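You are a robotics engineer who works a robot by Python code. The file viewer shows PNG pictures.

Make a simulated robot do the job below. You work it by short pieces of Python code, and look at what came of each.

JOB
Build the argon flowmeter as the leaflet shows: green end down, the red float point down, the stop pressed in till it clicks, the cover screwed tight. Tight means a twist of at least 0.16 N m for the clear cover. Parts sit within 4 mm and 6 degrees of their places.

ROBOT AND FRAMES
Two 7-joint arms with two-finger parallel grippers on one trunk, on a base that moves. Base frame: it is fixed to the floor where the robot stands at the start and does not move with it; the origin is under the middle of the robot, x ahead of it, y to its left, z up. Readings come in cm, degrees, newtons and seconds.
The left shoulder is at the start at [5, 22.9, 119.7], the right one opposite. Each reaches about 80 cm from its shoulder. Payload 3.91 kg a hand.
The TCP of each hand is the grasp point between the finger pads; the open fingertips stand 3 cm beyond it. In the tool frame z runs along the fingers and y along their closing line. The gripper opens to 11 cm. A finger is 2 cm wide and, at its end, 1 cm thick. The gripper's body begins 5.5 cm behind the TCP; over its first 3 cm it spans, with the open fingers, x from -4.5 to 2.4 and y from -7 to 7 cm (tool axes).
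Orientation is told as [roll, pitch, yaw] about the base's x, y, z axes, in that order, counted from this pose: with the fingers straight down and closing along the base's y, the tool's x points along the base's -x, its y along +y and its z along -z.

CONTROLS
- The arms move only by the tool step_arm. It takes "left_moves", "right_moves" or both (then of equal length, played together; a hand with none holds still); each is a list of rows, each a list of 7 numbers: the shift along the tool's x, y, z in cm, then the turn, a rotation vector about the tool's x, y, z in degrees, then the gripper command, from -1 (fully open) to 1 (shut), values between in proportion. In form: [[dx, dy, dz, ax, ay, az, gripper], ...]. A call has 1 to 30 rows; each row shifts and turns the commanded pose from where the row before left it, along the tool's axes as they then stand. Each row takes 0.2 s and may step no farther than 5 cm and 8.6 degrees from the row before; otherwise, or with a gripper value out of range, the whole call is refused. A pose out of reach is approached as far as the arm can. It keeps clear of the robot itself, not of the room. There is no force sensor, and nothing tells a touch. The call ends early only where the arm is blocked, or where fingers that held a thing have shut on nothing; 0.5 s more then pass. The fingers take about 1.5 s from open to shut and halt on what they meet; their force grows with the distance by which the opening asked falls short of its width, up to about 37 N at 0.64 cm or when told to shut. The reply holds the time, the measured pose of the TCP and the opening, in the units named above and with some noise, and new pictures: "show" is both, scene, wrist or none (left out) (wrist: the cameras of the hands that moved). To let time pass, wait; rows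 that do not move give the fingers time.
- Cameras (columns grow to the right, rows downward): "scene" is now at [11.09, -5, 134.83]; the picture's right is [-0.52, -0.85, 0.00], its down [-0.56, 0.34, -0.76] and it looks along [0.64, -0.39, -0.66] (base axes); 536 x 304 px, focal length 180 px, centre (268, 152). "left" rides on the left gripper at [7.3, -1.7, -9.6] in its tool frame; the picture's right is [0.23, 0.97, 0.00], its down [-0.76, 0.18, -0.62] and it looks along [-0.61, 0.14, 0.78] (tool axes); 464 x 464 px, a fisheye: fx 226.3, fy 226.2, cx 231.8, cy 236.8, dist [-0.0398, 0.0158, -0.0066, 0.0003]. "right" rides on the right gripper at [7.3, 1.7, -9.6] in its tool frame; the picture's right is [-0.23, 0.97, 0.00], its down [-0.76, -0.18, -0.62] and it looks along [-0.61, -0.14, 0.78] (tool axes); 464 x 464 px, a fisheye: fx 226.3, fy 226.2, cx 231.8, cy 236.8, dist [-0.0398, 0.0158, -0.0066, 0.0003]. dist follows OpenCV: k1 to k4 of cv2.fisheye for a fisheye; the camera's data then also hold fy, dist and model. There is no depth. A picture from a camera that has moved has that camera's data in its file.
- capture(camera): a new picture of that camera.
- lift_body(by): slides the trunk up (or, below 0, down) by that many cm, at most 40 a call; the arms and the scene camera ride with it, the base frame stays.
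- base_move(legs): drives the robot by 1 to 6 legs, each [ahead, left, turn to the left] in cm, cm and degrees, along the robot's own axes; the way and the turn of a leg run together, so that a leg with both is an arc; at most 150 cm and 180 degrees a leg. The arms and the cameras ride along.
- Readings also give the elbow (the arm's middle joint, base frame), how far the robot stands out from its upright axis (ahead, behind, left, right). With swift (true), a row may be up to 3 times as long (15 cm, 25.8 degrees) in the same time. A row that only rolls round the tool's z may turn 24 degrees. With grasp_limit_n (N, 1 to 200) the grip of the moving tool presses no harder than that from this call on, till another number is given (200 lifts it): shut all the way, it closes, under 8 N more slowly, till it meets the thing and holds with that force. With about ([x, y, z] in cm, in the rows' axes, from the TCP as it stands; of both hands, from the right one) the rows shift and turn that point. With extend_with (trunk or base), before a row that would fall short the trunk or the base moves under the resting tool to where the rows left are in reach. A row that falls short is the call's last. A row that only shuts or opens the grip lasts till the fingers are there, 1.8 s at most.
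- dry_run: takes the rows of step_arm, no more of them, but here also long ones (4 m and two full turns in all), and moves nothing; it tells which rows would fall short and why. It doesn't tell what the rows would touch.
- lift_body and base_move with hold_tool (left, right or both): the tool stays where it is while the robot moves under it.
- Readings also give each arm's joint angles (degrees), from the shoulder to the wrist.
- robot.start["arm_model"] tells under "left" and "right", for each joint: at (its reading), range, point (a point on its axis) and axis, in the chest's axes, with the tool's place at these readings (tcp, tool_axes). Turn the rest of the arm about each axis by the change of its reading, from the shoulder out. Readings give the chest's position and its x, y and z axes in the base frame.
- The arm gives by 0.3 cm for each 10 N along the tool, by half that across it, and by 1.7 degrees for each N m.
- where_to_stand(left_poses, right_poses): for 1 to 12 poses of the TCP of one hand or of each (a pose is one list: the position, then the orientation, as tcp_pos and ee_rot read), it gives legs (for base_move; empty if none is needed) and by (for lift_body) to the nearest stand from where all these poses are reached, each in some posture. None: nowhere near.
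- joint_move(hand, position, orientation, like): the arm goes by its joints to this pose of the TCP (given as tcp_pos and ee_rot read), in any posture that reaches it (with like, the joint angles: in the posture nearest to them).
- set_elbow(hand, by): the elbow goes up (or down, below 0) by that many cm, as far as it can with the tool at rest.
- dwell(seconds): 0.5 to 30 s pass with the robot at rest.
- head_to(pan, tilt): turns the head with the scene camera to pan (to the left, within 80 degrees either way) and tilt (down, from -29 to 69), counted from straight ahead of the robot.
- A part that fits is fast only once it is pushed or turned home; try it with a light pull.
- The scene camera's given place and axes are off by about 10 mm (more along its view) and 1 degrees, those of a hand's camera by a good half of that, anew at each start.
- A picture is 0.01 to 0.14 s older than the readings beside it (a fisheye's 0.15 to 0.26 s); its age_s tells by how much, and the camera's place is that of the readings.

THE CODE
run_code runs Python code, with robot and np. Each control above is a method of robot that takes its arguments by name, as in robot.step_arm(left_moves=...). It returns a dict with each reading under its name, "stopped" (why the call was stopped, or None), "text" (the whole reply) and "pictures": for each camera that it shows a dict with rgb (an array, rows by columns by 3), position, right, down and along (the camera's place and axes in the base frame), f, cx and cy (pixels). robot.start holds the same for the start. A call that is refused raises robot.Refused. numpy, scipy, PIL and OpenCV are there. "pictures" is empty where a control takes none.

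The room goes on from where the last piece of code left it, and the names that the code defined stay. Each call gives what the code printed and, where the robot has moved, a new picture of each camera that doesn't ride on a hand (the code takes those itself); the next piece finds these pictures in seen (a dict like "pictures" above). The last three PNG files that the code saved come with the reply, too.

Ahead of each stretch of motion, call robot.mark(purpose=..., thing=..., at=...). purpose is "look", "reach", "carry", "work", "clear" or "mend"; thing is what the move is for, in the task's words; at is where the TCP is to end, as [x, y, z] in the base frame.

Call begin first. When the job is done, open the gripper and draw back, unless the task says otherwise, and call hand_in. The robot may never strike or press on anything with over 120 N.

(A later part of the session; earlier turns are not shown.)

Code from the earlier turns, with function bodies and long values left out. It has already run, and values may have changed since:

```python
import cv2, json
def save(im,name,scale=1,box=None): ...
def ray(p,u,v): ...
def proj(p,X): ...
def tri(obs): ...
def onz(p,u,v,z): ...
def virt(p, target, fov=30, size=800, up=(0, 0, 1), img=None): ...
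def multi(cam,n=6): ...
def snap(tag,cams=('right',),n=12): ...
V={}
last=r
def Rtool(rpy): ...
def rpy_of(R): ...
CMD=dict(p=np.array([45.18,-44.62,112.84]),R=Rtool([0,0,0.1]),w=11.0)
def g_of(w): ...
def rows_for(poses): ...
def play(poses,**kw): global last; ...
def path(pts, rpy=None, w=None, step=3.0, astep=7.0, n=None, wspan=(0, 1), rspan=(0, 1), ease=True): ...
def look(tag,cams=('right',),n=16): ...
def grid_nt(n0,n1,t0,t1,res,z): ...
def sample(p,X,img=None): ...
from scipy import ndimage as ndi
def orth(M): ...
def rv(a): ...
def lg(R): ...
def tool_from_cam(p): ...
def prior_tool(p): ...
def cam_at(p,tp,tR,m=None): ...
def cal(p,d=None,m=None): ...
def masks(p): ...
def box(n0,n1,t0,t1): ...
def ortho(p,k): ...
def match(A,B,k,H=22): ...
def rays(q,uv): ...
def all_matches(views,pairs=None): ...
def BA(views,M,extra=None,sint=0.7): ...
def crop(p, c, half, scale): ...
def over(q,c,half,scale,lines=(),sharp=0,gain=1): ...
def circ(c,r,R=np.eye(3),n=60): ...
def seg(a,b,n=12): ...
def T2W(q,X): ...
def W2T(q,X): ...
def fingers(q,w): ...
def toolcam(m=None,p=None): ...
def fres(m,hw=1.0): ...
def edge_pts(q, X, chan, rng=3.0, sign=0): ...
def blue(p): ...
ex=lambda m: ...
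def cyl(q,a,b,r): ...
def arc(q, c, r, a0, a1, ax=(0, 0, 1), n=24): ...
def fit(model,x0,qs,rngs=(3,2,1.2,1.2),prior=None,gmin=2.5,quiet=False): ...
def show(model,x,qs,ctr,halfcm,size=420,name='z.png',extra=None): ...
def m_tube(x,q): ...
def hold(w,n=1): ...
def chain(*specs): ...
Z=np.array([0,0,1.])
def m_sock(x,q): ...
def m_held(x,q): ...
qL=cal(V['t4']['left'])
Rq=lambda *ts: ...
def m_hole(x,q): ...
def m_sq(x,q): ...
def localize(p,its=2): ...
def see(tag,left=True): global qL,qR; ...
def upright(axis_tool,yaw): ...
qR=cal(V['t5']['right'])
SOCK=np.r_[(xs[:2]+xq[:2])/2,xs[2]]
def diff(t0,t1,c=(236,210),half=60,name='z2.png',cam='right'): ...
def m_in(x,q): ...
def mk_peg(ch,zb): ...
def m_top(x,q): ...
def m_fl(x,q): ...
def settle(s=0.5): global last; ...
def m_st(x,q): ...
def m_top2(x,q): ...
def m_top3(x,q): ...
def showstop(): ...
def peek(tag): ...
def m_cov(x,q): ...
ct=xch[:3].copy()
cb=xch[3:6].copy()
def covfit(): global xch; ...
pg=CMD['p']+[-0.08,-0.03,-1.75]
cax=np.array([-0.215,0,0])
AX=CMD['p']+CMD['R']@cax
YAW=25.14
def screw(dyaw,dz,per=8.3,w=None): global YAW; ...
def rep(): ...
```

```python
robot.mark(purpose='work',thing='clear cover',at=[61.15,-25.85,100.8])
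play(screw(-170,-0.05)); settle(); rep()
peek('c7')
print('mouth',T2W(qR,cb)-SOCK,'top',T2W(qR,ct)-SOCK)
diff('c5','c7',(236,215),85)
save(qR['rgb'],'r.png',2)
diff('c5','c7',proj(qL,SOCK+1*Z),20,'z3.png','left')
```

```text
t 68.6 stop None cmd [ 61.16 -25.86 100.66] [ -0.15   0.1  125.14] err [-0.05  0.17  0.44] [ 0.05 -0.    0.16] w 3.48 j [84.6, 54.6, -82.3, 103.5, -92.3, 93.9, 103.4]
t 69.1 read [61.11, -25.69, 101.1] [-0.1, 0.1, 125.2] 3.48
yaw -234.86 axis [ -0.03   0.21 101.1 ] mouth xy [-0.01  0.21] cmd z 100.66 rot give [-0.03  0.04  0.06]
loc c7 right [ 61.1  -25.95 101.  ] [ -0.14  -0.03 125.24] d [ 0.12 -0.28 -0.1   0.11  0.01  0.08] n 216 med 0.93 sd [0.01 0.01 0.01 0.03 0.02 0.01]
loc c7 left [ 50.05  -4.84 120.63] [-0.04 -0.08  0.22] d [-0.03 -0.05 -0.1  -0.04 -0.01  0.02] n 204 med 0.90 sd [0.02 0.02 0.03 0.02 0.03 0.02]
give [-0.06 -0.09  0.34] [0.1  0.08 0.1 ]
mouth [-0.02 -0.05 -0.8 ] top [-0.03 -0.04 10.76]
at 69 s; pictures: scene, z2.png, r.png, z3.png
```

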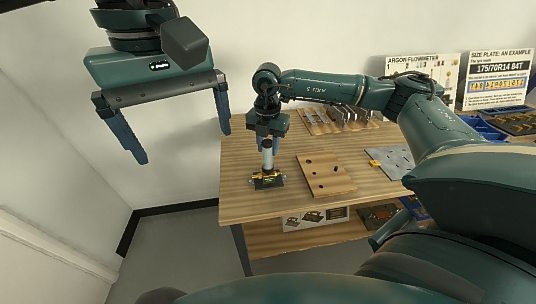

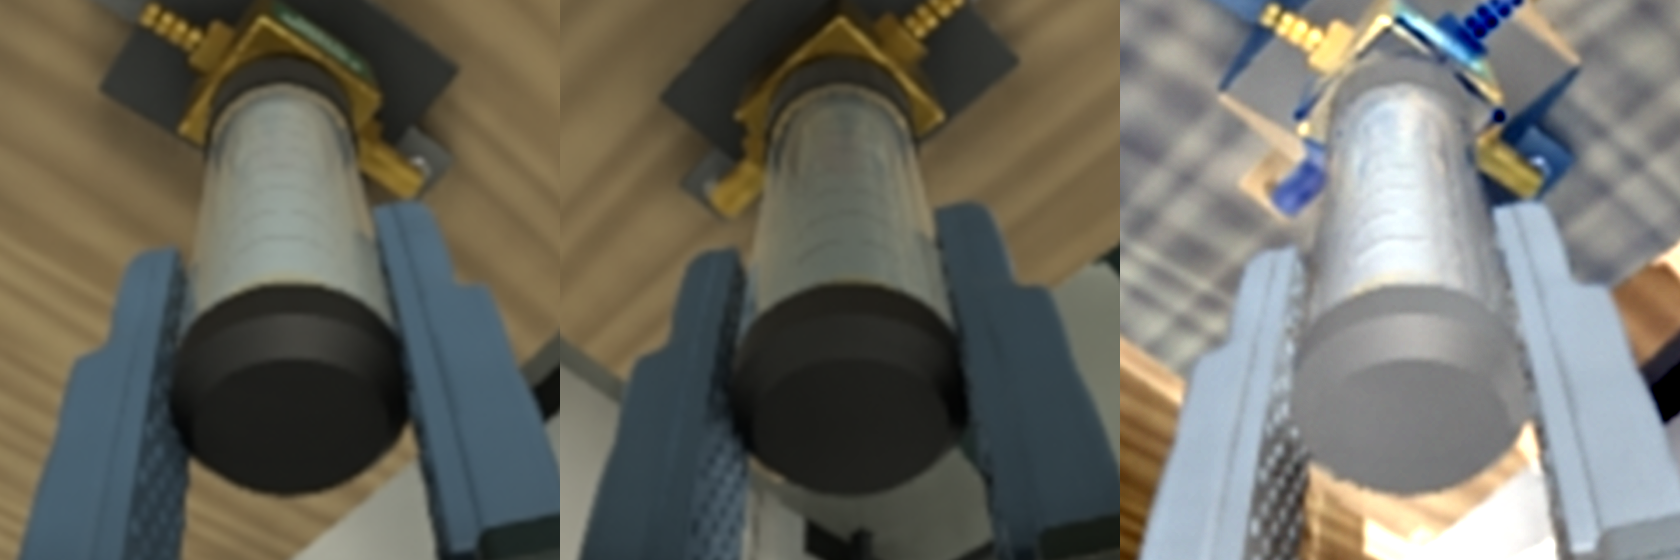

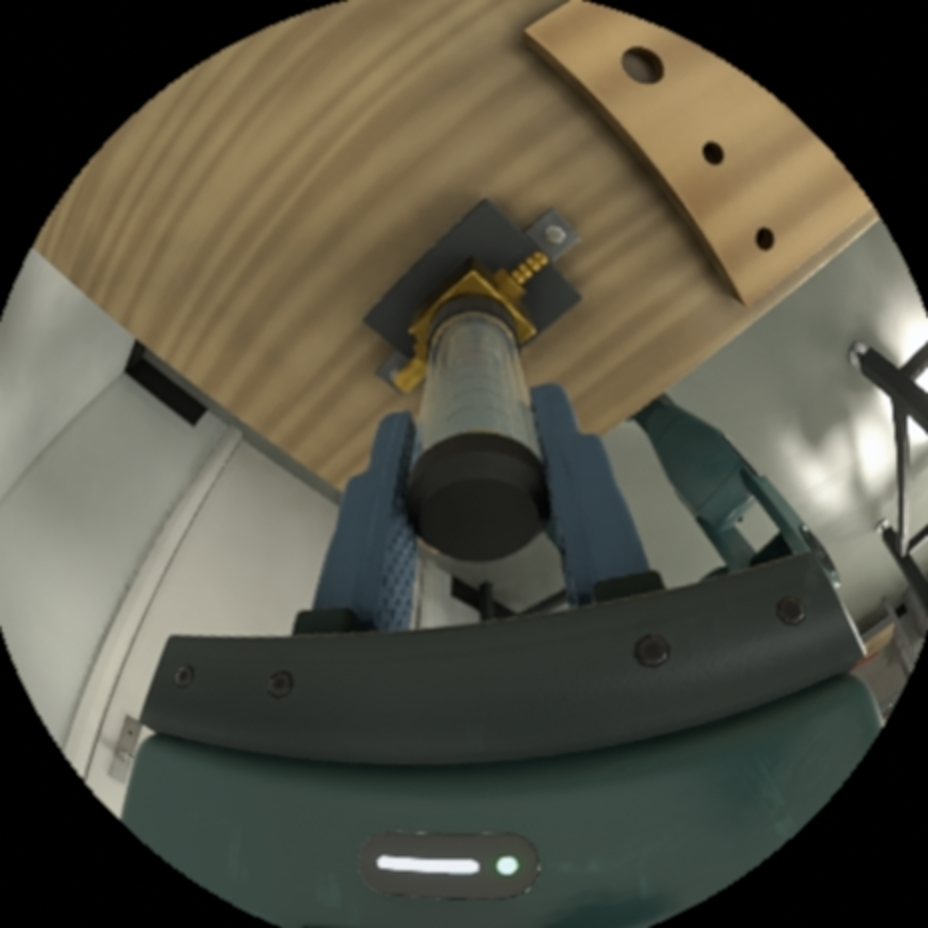

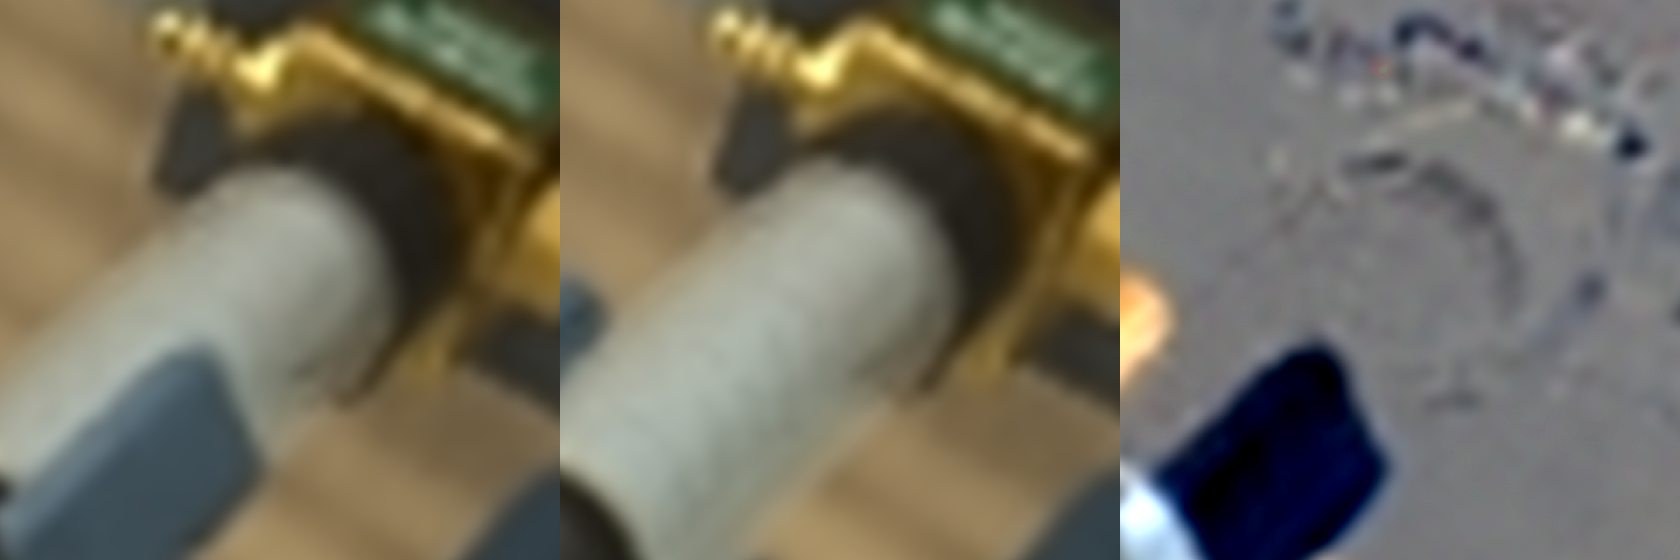

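```python
ims=[]
for q in Rq('t2','f1','s1','s2'):
    v=virt(q,SOCK-1*Z,2*np.degrees(3.2/np.linalg.norm(q['position']-SOCK)),430)
    f=v['rgb'].astype(np.float32); v['rgb']=np.clip(1.2*(f+1.0*(f-cv2.GaussianBlur(f,(0,0),8))),0,255).astype(np.uint8)
    ls=[(circ(SOCK,1.4),(0,255,0)),(arc(v,SOCK-1.0*Z,1.4,-90,90),(255,0,255)),(arc(v,SOCK-1.0*Z,2.0,-130,130),(255,0,255)),(arc(v,SOCK-1.5*Z,1.4,-90,90),(0,255,255)),(arc(v,SOCK-1.5*Z,2.0,-130,130),(0,255,255))]
    ims.append(np.vstack([v['rgb'],over(v,(215,215),215,1,ls)]))
save(np.hstack(ims),'z.png')
sv=multi('scene',16); save(crop(sv,(268,163),30,14),'s.png')
o,d=ray(V['c1']['right'],30,300)
save(virt(V['c1']['right'],o+d*50,26,800)['rgb'],'leaf.png')
```

```text
at 69 s; pictures: z.png, s.png, leaf.png
```

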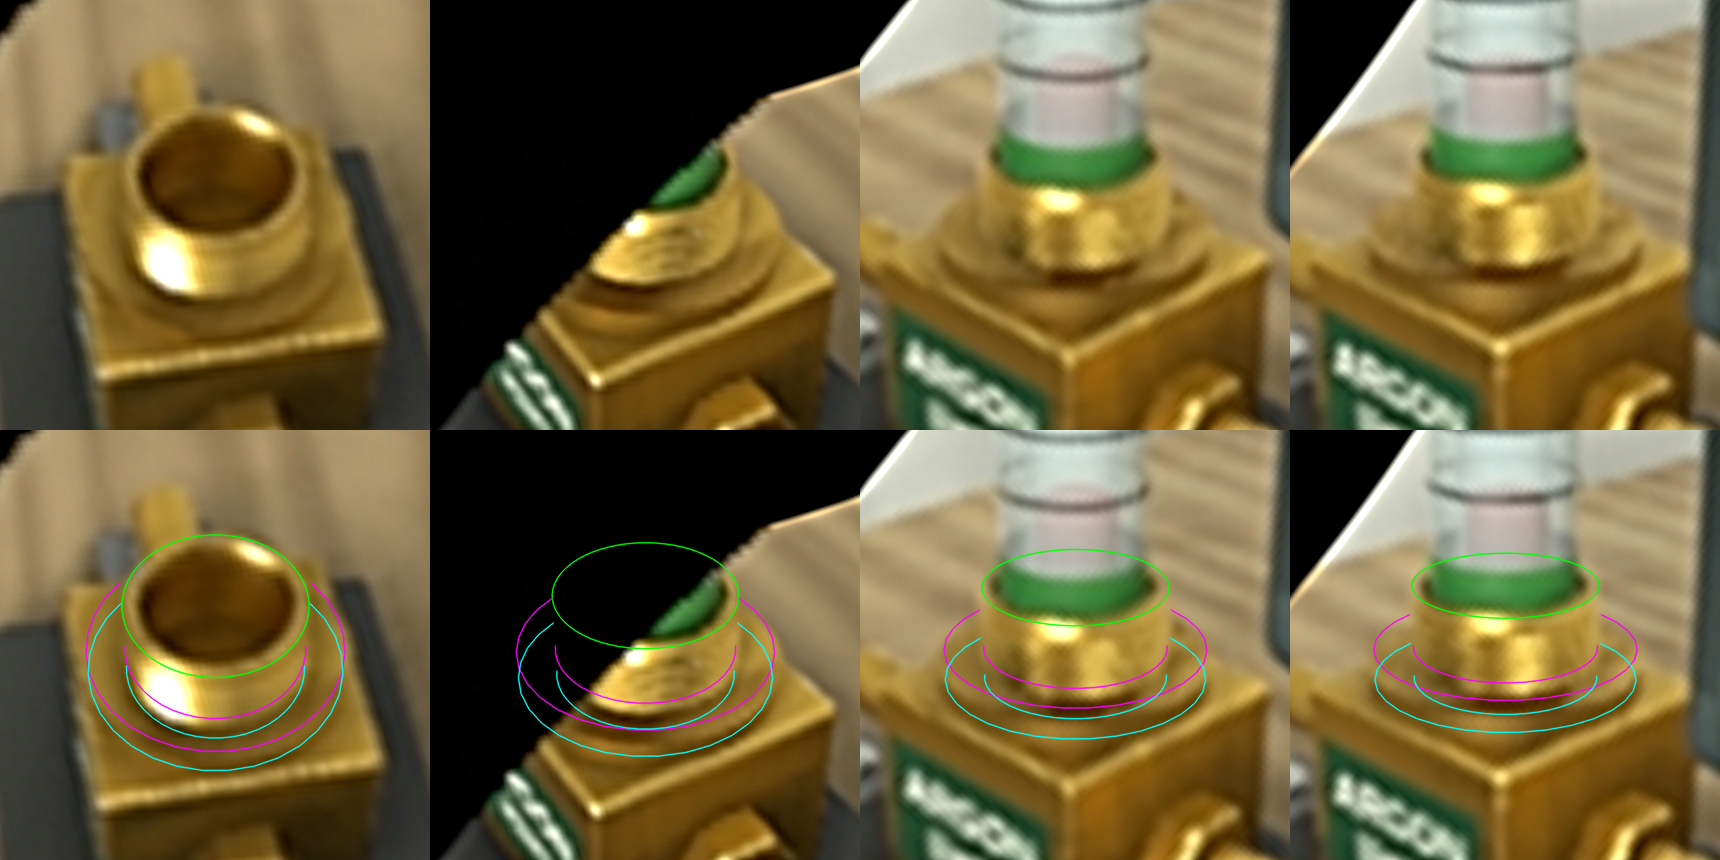

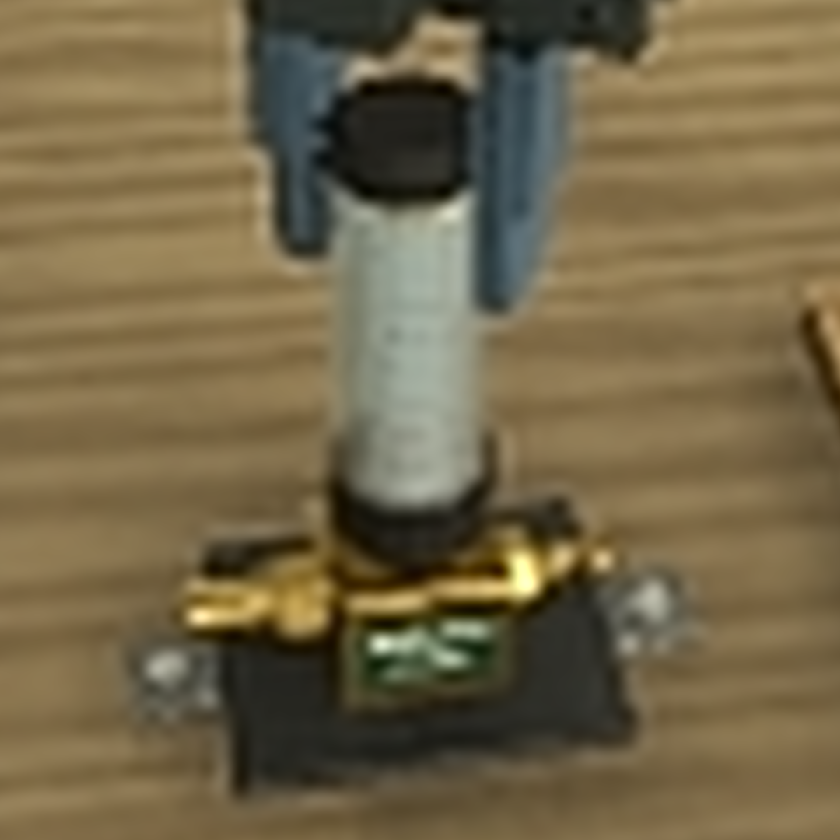

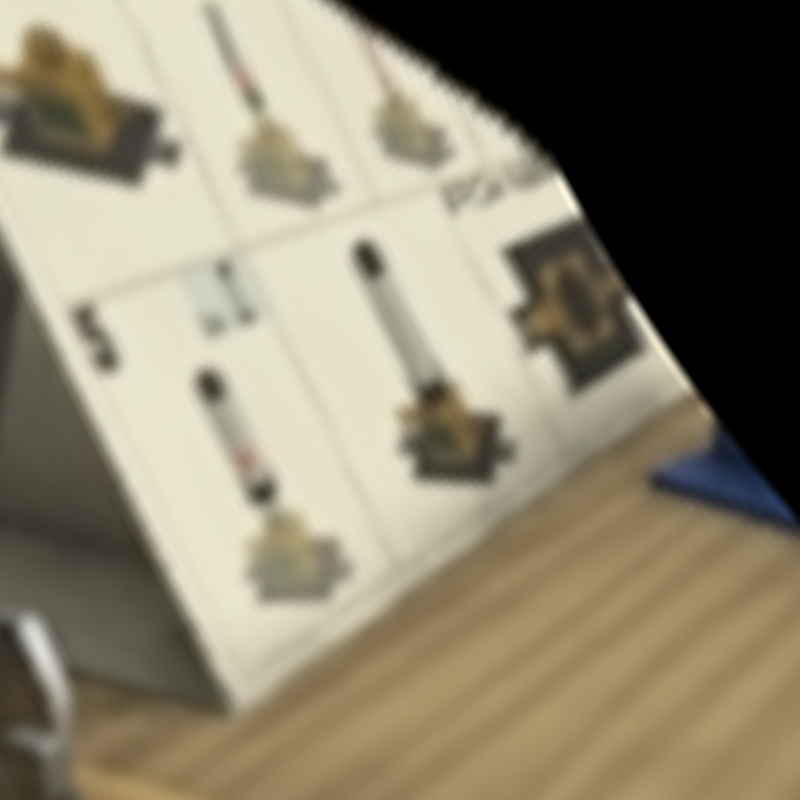

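```python
play(screw(-62,0.0)); settle(); rep()
peek('c8')
print('mouth',T2W(qR,cb)-SOCK,'top',T2W(qR,ct)-SOCK)
diff('c7','c8',(236,215),85)
diff('c5','c8',proj(qL,SOCK+1*Z),20,'z3.png','left')
```

```text
t 71.0 stop None cmd [ 60.94 -25.88 100.66] [-0.15  0.1  63.14] err [-0.06  0.09  0.47] [-0.05 -0.    0.26] w 3.48 j [85.0, 54.7, -82.7, 103.7, -92.1, 93.9, 165.6]
t 71.5 read [60.88, -25.79, 101.13] [-0.2, 0.1, 63.4] 3.48
yaw -296.86 axis [ -0.04   0.13 101.13] mouth xy [-0.02  0.09] cmd z 100.66 rot give [-0.02 -0.05  0.26]
loc c8 right [ 60.9  -25.9  100.94] [-0.09  0.05 63.27] d [ 0.   -0.16 -0.15  0.09  0.03 -0.06] n 324 med 1.04 sd [0.01 0.01 0.01 0.02 0.01 0.02]
loc c8 left [ 50.04  -4.86 120.62] [-0.03 -0.09  0.22] d [-0.04 -0.05 -0.09 -0.03 -0.02  0.03] n 215 med 0.92 sd [0.02 0.02 0.03 0.02 0.03 0.02]
give [-0.04 -0.02  0.27] [0.07 0.03 0.13]
mouth [-0.03 -0.01 -0.87] top [-0.    0.01 10.69]
at 72 s; pictures: scene, z2.png, z3.png
```

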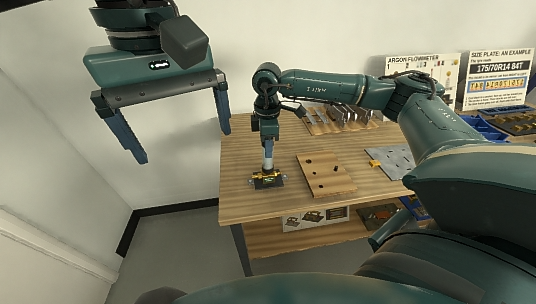

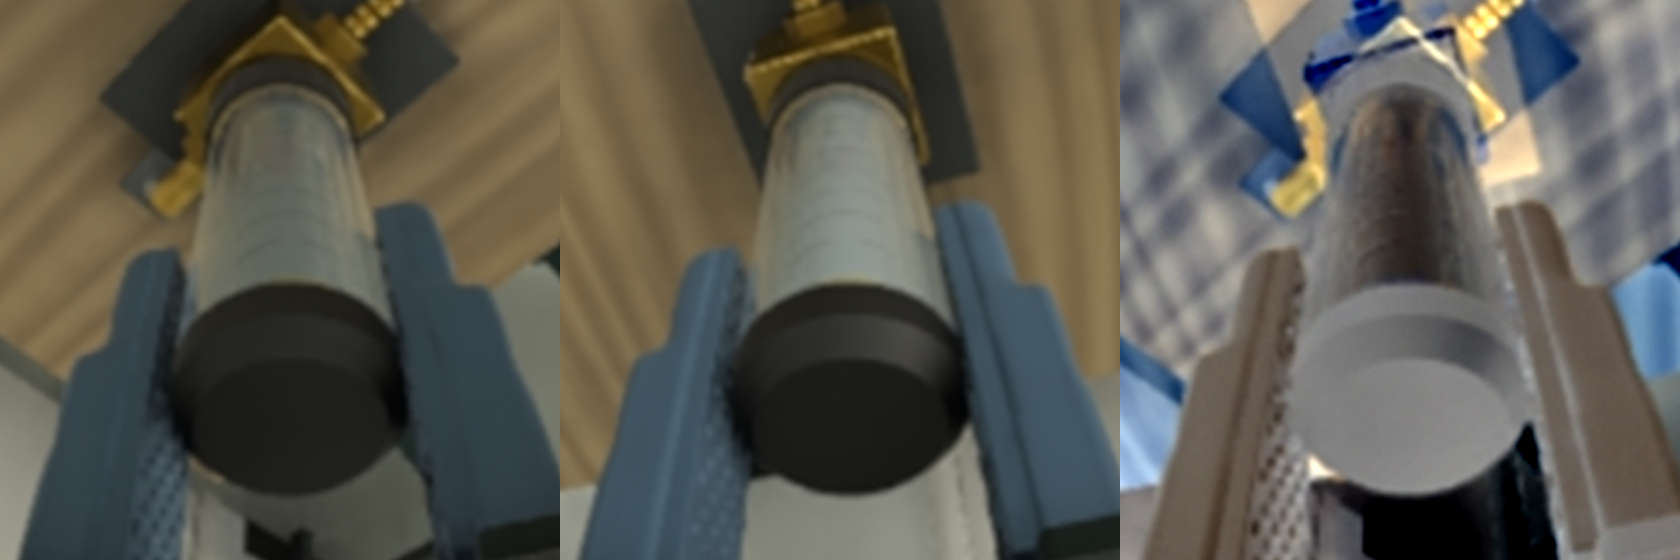

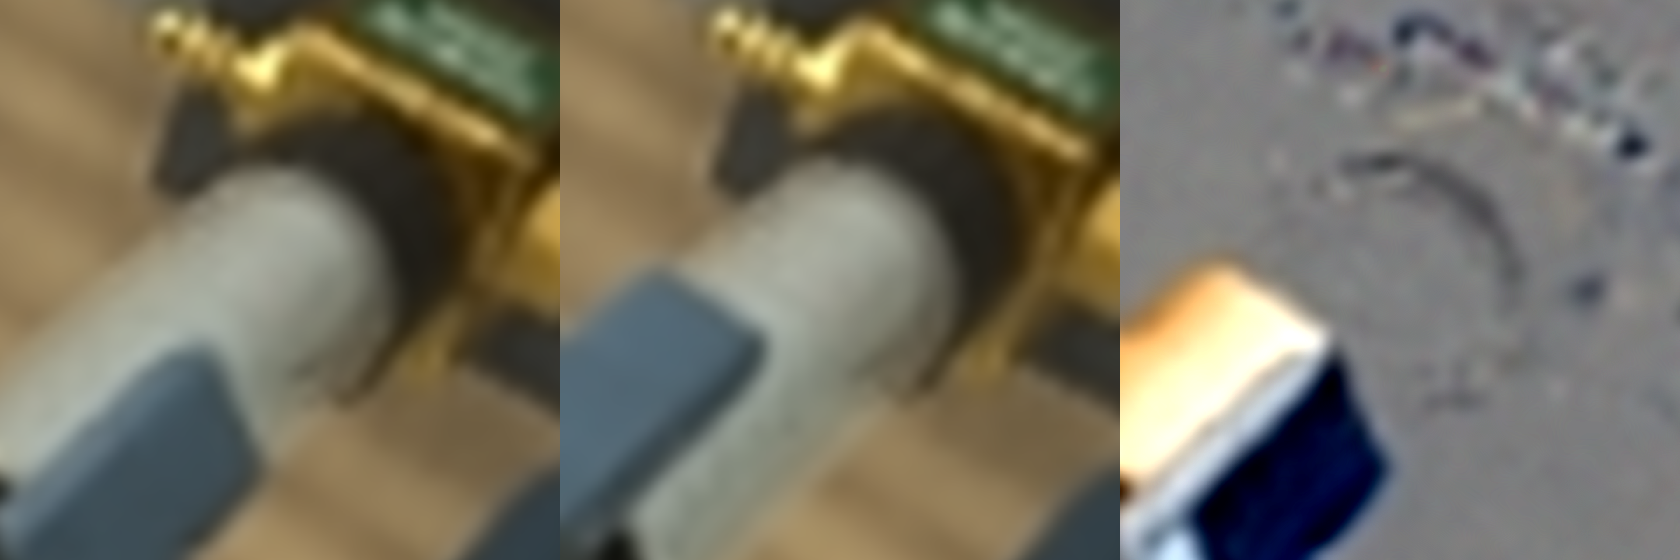

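```python
def unwrap(p,z,r,n=240,a0=-80,a1=80):
    q=toolcam(None,p); return np.array([ndi.map_coordinates(p['rgb'].astype(float).mean(2),proj(q,arc(q,[-0.215,0,zz],r,a0,a1,(0,0,-1),n))[:,::-1].T,order=3) for zz in z])
def strips(tags,name='z.png'):
    rows=[]
    for t in tags:
        p=V[t]['right']; parts=[]
        for z,r in[(np.linspace(9.0,11.2,50),1.99),(np.linspace(1.5,8,50),1.75),(np.linspace(-1.0,0.3,50),1.75)]:
            u=np.log(unwrap(p,z,r,500)+8); u=u-ndi.gaussian_filter1d(u,25,axis=1); parts.append(np.clip(128+u*(1500 if r>1.9 else 3000),0,255))
        rows.append(np.repeat(np.hstack(parts),2,0)); rows.append(np.zeros((5,1500)))
    save(np.vstack(rows),name)
strips(['c2','c3','c4','c5','c6','c7','c8'])
def rim(p):
    q=toolcam(None,p); X=arc(q,[-0.215,0,0.21],1.8,-62,62,(0,0,-1),125)
    m=proj(q,X); tg=np.gradient(m,axis=0); tg/=np.linalg.norm(tg,axis=1,keepdims=True); nr=np.c_[tg[:,1],-tg[:,0]]
    ss=np.arange(-2.5,2.51,0.1); Pp=m[:,None]+ss[None,:,None]*nr[:,None]
    pr=ndi.map_coordinates(p['rgb'][...,:2].astype(float).mean(2),[Pp[...,1],Pp[...,0]],order=3); g=np.gradient(pr,axis=1)**2
    o=(g*ss).sum(1)/g.sum(1); a=np.linspace(-62,62,125); return ndi.gaussian_filter1d(o-np.polyval(np.polyfit(a,o,4),a),1.5)
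im=np.full((700,1250,3),255,np.uint8)
for i,t in enumerate(['c2','c3','c4','c5','c6','c7','c8']):
    o=rim(V[t]['right']); cv2.polylines(im,[np.c_[np.arange(125)*10,50+100*i-o*200].astype(np.int32)],False,(0,0,0),1); cv2.putText(im,t,(5,30+100*i),0,0.7,(255,0,0))
save(im,'z2.png')
```

```text
at 72 s; pictures: z.png, z2.png
```

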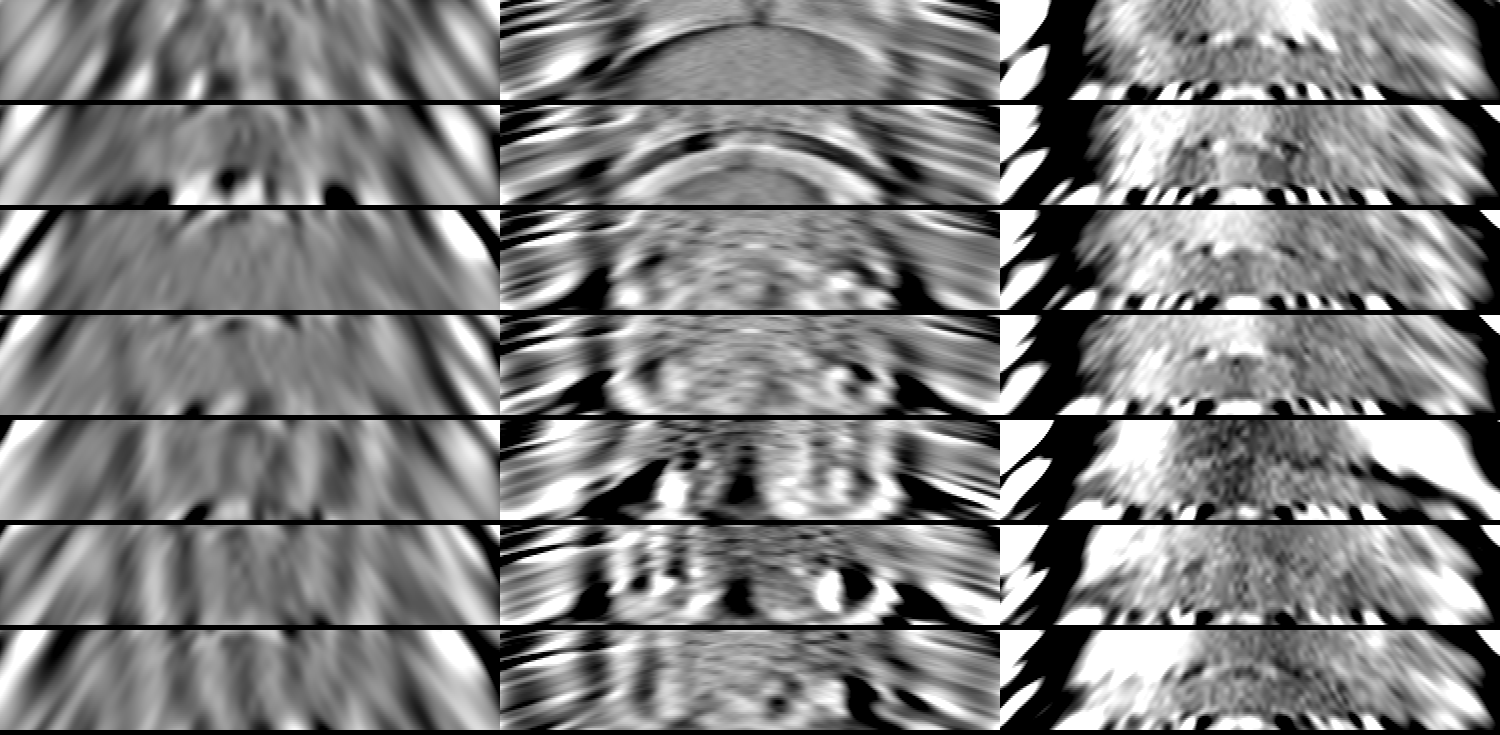

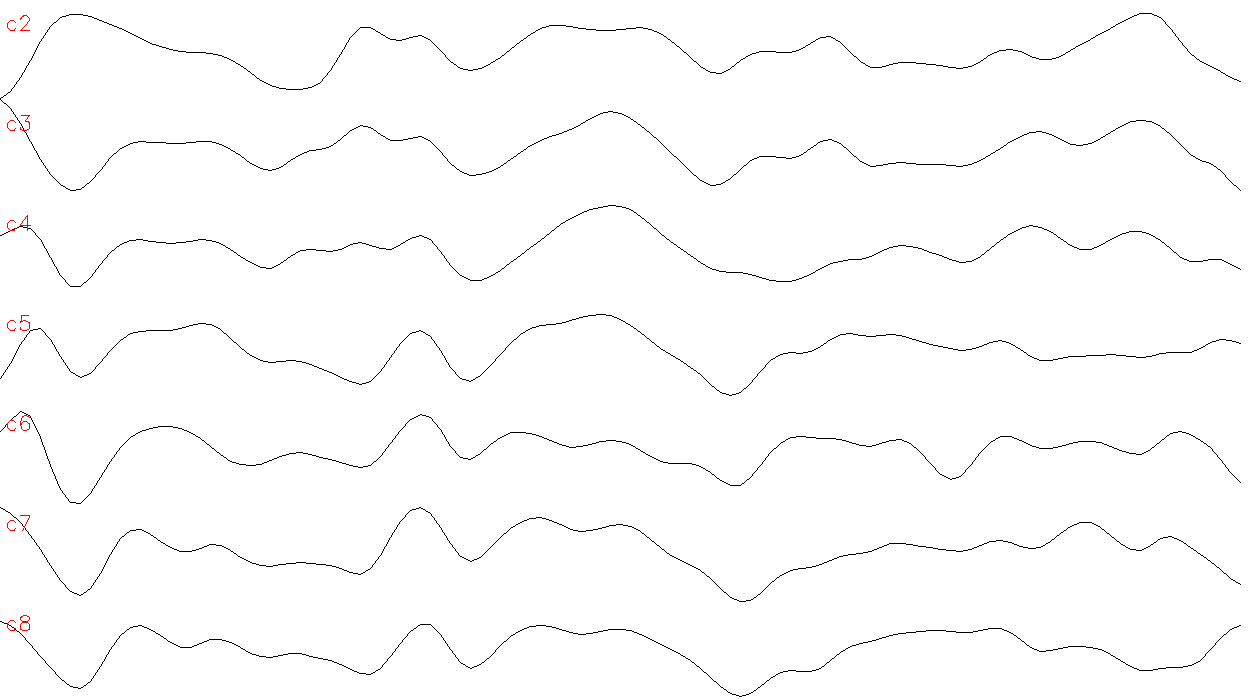

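```python
robot.mark(purpose='reach',thing='clear cover',at=[61.04,-25.69,100.9])
CMD_before=dict(CMD)
p1=CMD['p']+0.15*Z
ps=[(p1,CMD['R'].copy(),0.0),(p1,CMD['R'].copy(),5.0)]
a=p1+CMD['R']@cax
R=CMD['R']@rv([0,0,-8]); ps.append((a,R,5.0))
for k in [16]+[23]*12+[16,6]:
    R=R@rv([0,0,-k]); ps.append((a,R,5.0))
YAW+=8+16+23*12+22; cax=np.zeros(3)
play(ps); settle(); rep()
peek('c9')
print('cover axis in tool',W2T(qR,[SOCK[0],SOCK[1],101]))
diff('c5','c9',(236,215),85)
diff('c8','c9',proj(qL,SOCK+1*Z),20,'z3.png','left')
```

```text
t 75.9 stop None cmd [ 61.04 -25.69 100.81] [-0.18 -0.01 25.14] err [0.01 0.04 0.21] [-0.12  0.01  0.26] w 5.0 j [87.0, 54.6, -85.2, 103.7, -91.3, 92.8, -156.3]
t 76.4 read [61.04, -25.64, 101.02] [-0.3, 0.0, 25.3] 5.0
yaw 25.139999999999986 axis [  0.02   0.08 101.02] mouth xy [0.05 0.03] cmd z 100.81 rot give [-0.12 -0.04  0.16]
loc c9 right [ 60.99 -25.73 100.88] [-0.22 -0.05 25.22] d [-0.02 -0.08 -0.17  0.05 -0.03 -0.  ] n 275 med 1.00 sd [0.01 0.01 0.01 0.01 0.01 0.01]
loc c9 left [ 50.09  -4.88 120.6 ] [-0.01 -0.05  0.22] d [-0.03 -0.06 -0.09 -0.02 -0.02  0.03] n 221 med 0.88 sd [0.02 0.02 0.03 0.02 0.02 0.02]
give [-0.05 -0.04  0.07] [-0.02 -0.05  0.08]
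cover axis in tool [-0.03 -0.01 -0.12]
at 76 s; pictures: scene, z2.png, z3.png
```

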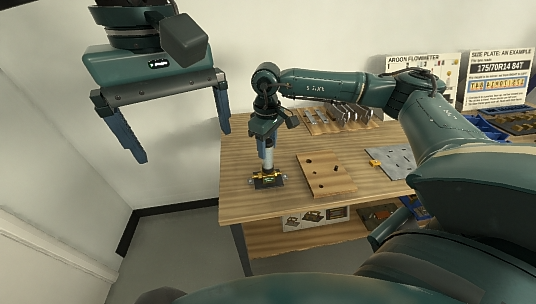

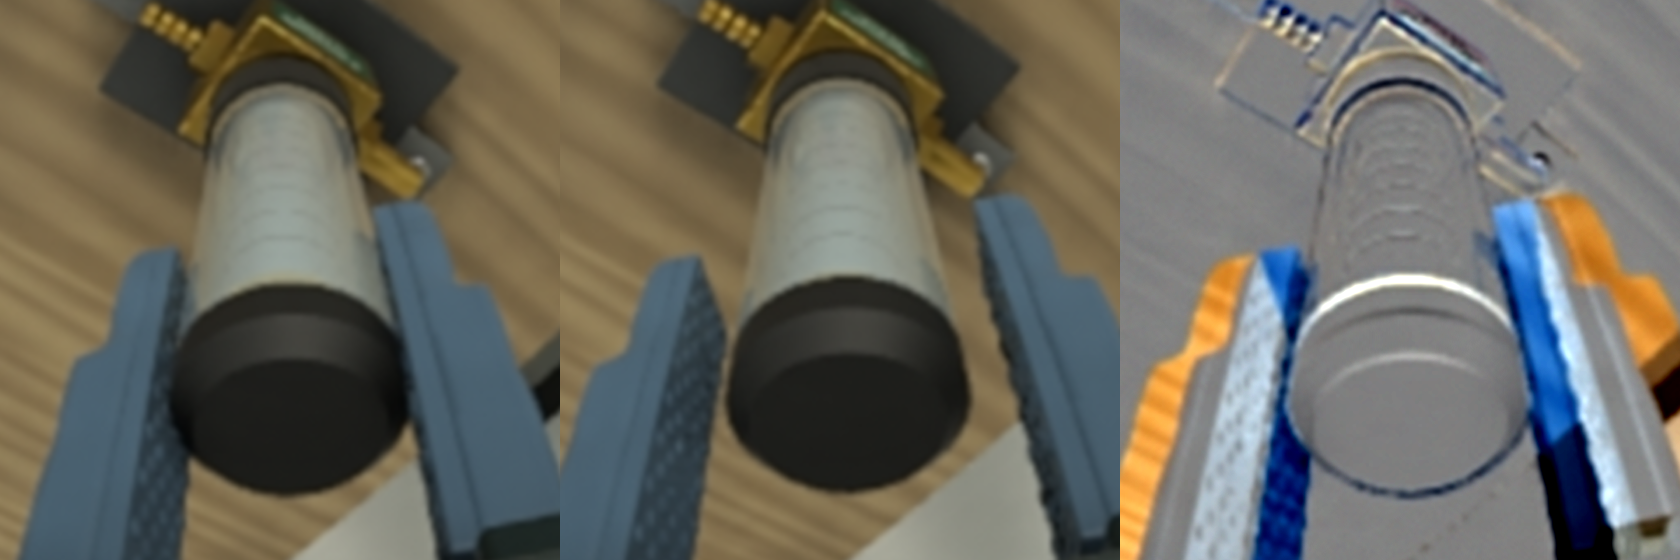

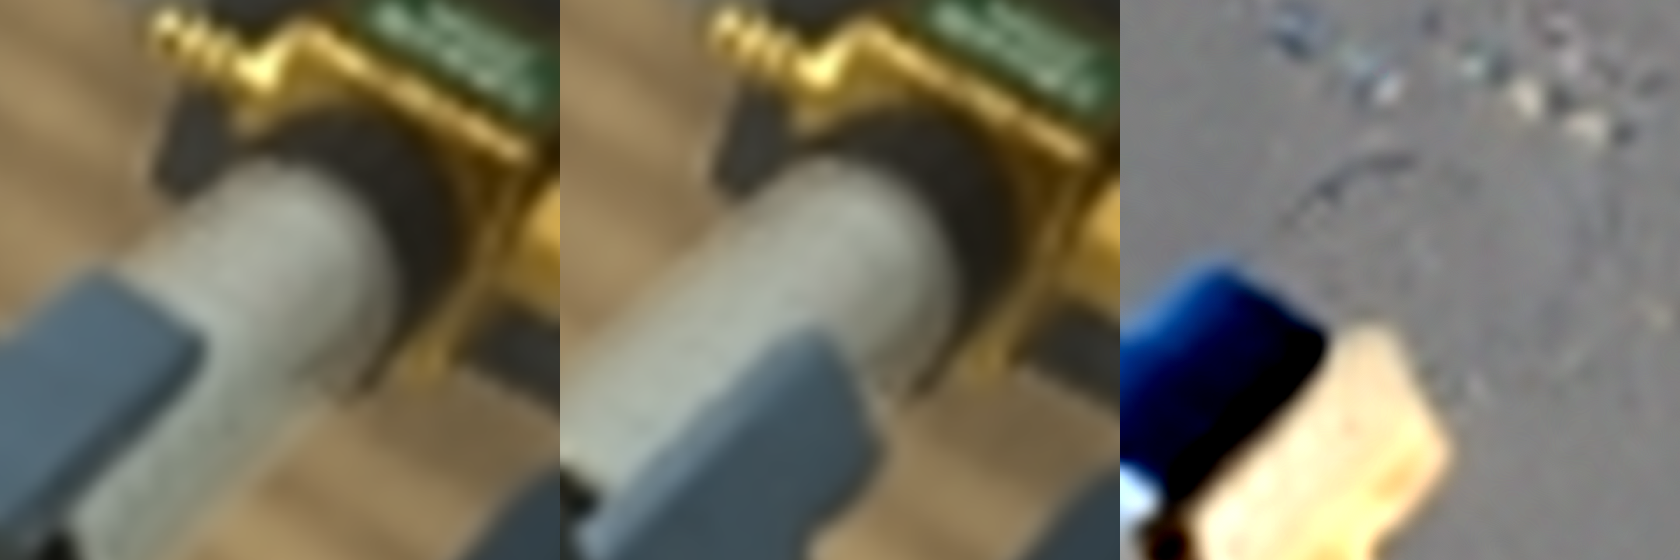

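```python
robot.mark(purpose='work',thing='clear cover',at=[61.04,-25.69,100.8])
def roll(deg,per=14):
    global YAW
    n=int(np.ceil(abs(deg)/per)); YAW-=deg
    return [(CMD['p'].copy(),CMD['R']@rv([0,0,deg*i/n]),0.0) for i in range(1,n+1)]
play(hold(0.0,2)+roll(82),grasp_limit_n=20); settle(); rep()
peek('c10')
def unwrap(p,z,r,n=240,a0=-80,a1=80):
    x0=-0.215 if int(p['tag'][1:])<9 else -0.03
    q=toolcam(None,p); return np.array([ndi.map_coordinates(p['rgb'].astype(float).mean(2),proj(q,arc(q,[x0,0,zz],r,a0,a1,(0,0,-1),n))[:,::-1].T,order=3) for zz in z])
strips(['c6','c7','c8','c9','c10'])
diff('c9','c10',(236,215),85)
```

```text
t 79.9 stop None cmd [ 61.04 -25.69 100.81] [ -0.01  -0.18 -56.86] err [-0.18 -0.05  0.2 ] [-0.19  0.08 -0.14] w 3.47 j [85.3, 54.6, -83.4, 103.7, -92.1, 93.5, -74.1]
t 80.4 read [60.86, -25.74, 101.01] [-0.3, -0.1, -56.9] 3.47
yaw -56.860000000000014 axis [ -0.16  -0.02 101.01] mouth xy [-0.2  -0.06] cmd z 100.81 rot give [-0.09  0.28 -0.04]
loc c10 right [ 61.03 -25.7  100.87] [ -0.14  -0.2  -56.91] d [ 0.2   0.08 -0.13 -0.01 -0.16  0.03] n 486 med 1.27 sd [0.   0.01 0.   0.01 0.01 0.01]
loc c10 left [ 50.14  -4.89 120.61] [ 0.01 -0.02  0.23] d [-0.01 -0.03 -0.16  0.03  0.02 -0.06] n 203 med 0.80 sd [0.02 0.02 0.03 0.02 0.02 0.02]
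give [-0.01 -0.01  0.05] [-0.09  0.1  -0.06]
at 80 s; pictures: scene, z.png, z2.png
```

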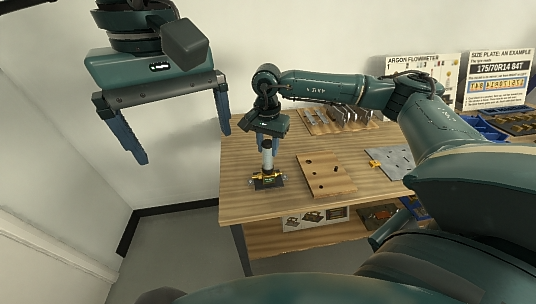

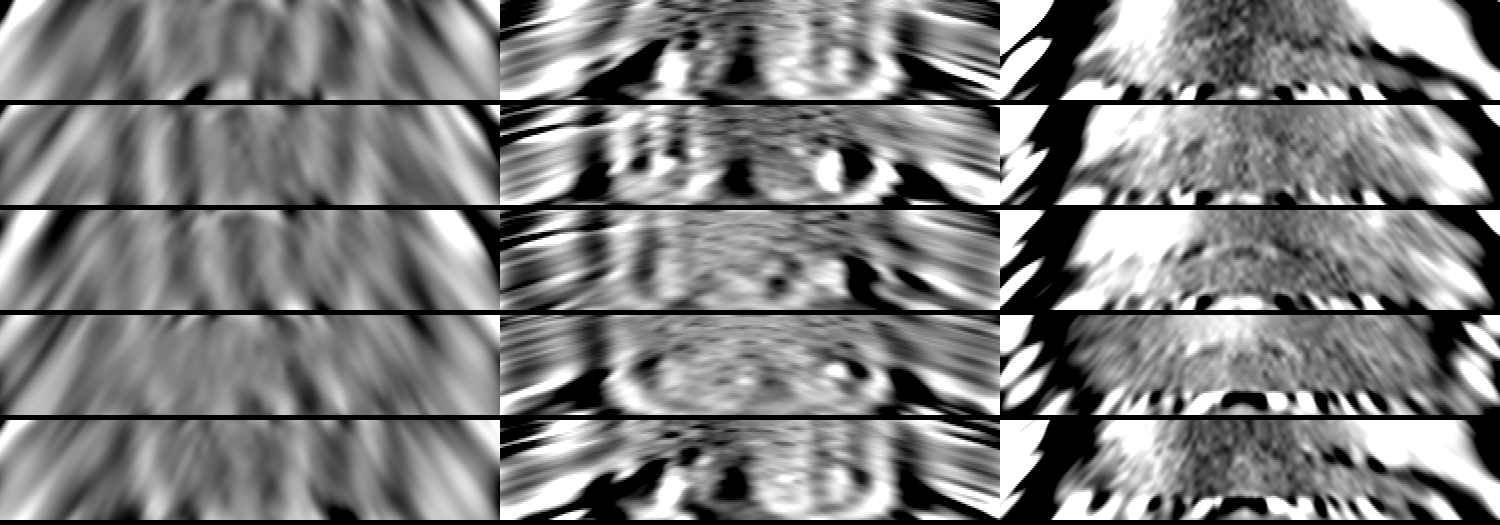

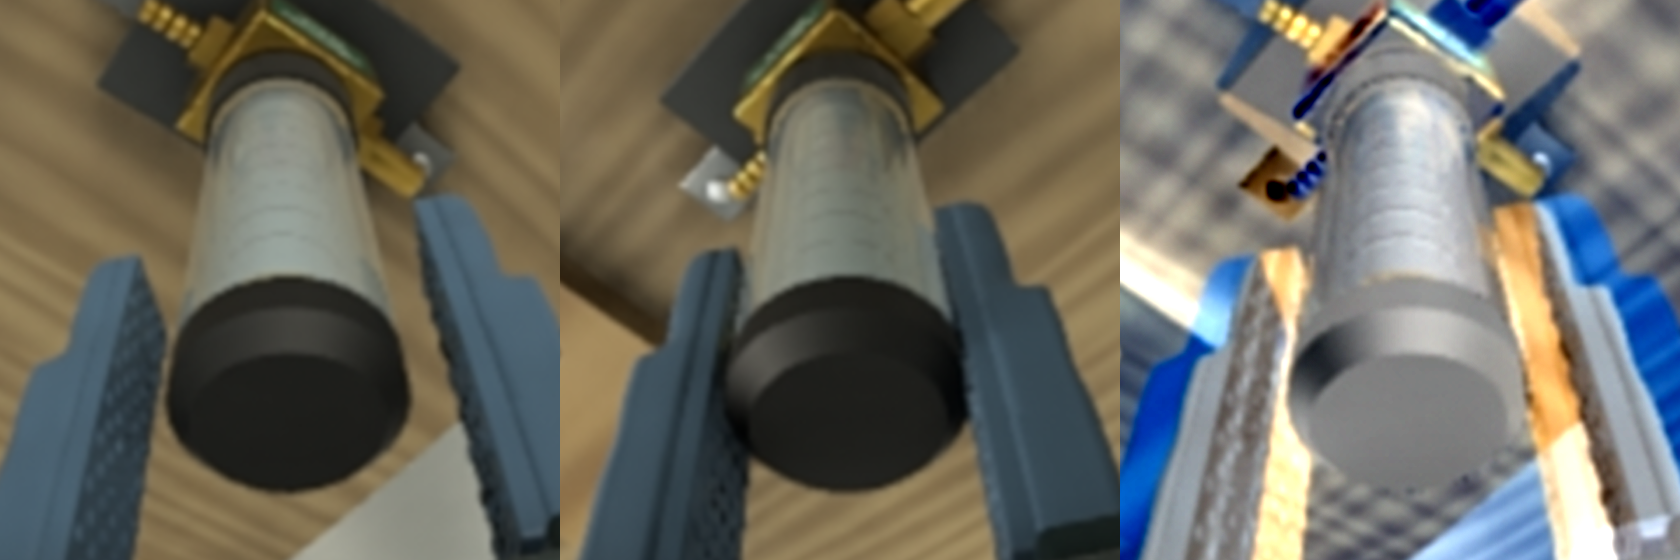

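```python
def fine(tag,n=60):
    for c in('right','left'):
        V[tag][c]['fine']=np.mean([robot.capture(camera=c)['pictures'][c]['rgb'].astype(np.float32) for i in range(n)],0)
def ribs(tags,name='z.png'):
    im=np.full((110*len(tags),1400,3),255,np.uint8)
    for k in range(-63,64,9): cv2.line(im,(700+k*10,0),(700+k*10,im.shape[0]),(220,220,220))
    for i,t in enumerate(tags):
        p=dict(V[t]['right']); p['rgb']=p.get('fine',p['rgb'])
        u=np.log(unwrap(p,np.linspace(9.6,10.7,12),1.99,281,-70,70)+8).mean(0); u=u-ndi.gaussian_filter1d(u,14)
        cv2.polylines(im,[np.c_[np.arange(281)*5,55+110*i-np.clip(u*1200,-54,54)].astype(np.int32)],False,(0,0,0),1); cv2.putText(im,t,(5,30+110*i),0,0.7,(255,0,0))
    save(im,name)
fine('c10')
play(roll(81)); settle(); rep()
peek('c11'); fine('c11')
ribs(['c5','c6','c7','c8','c9','c10','c11']); strips(['c9','c10','c11'],'z3.png')
diff('c10','c11',(236,215),85)
```

```text
t 82.0 stop None cmd [ 61.04 -25.69 100.81] [   0.17   -0.04 -137.86] err [-0.15 -0.07  0.14] [-0.17 -0.26 -0.24] w 3.47 j [85.9, 54.7, -84.1, 103.8, -91.6, 93.2, 7.0]
t 82.5 read [60.89, -25.76, 100.95] [0.0, -0.3, -138.0] 3.47
yaw -137.86 axis [ -0.13  -0.04 100.95] mouth xy [-0.17 -0.07] cmd z 100.81 rot give [-0.04  0.31 -0.14]
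loc c11 right [ 61.11 -25.72 100.82] [  -0.1    -0.48 -138.08] d [ 0.3   0.08 -0.12 -0.08  0.18 -0.06] n 371 med 1.53 sd [0.01 0.01 0.   0.01 0.01 0.  ]
loc c11 left [ 50.14  -4.89 120.6 ] [-0.   -0.03  0.23] d [-0.01 -0.01 -0.16  0.02  0.02 -0.06] n 218 med 0.95 sd [0.02 0.02 0.03 0.02 0.03 0.02]
give [ 0.07 -0.03  0.01] [-0.09  0.51 -0.22]
at 83 s; pictures: scene, z.png, z3.png, z2.png
```

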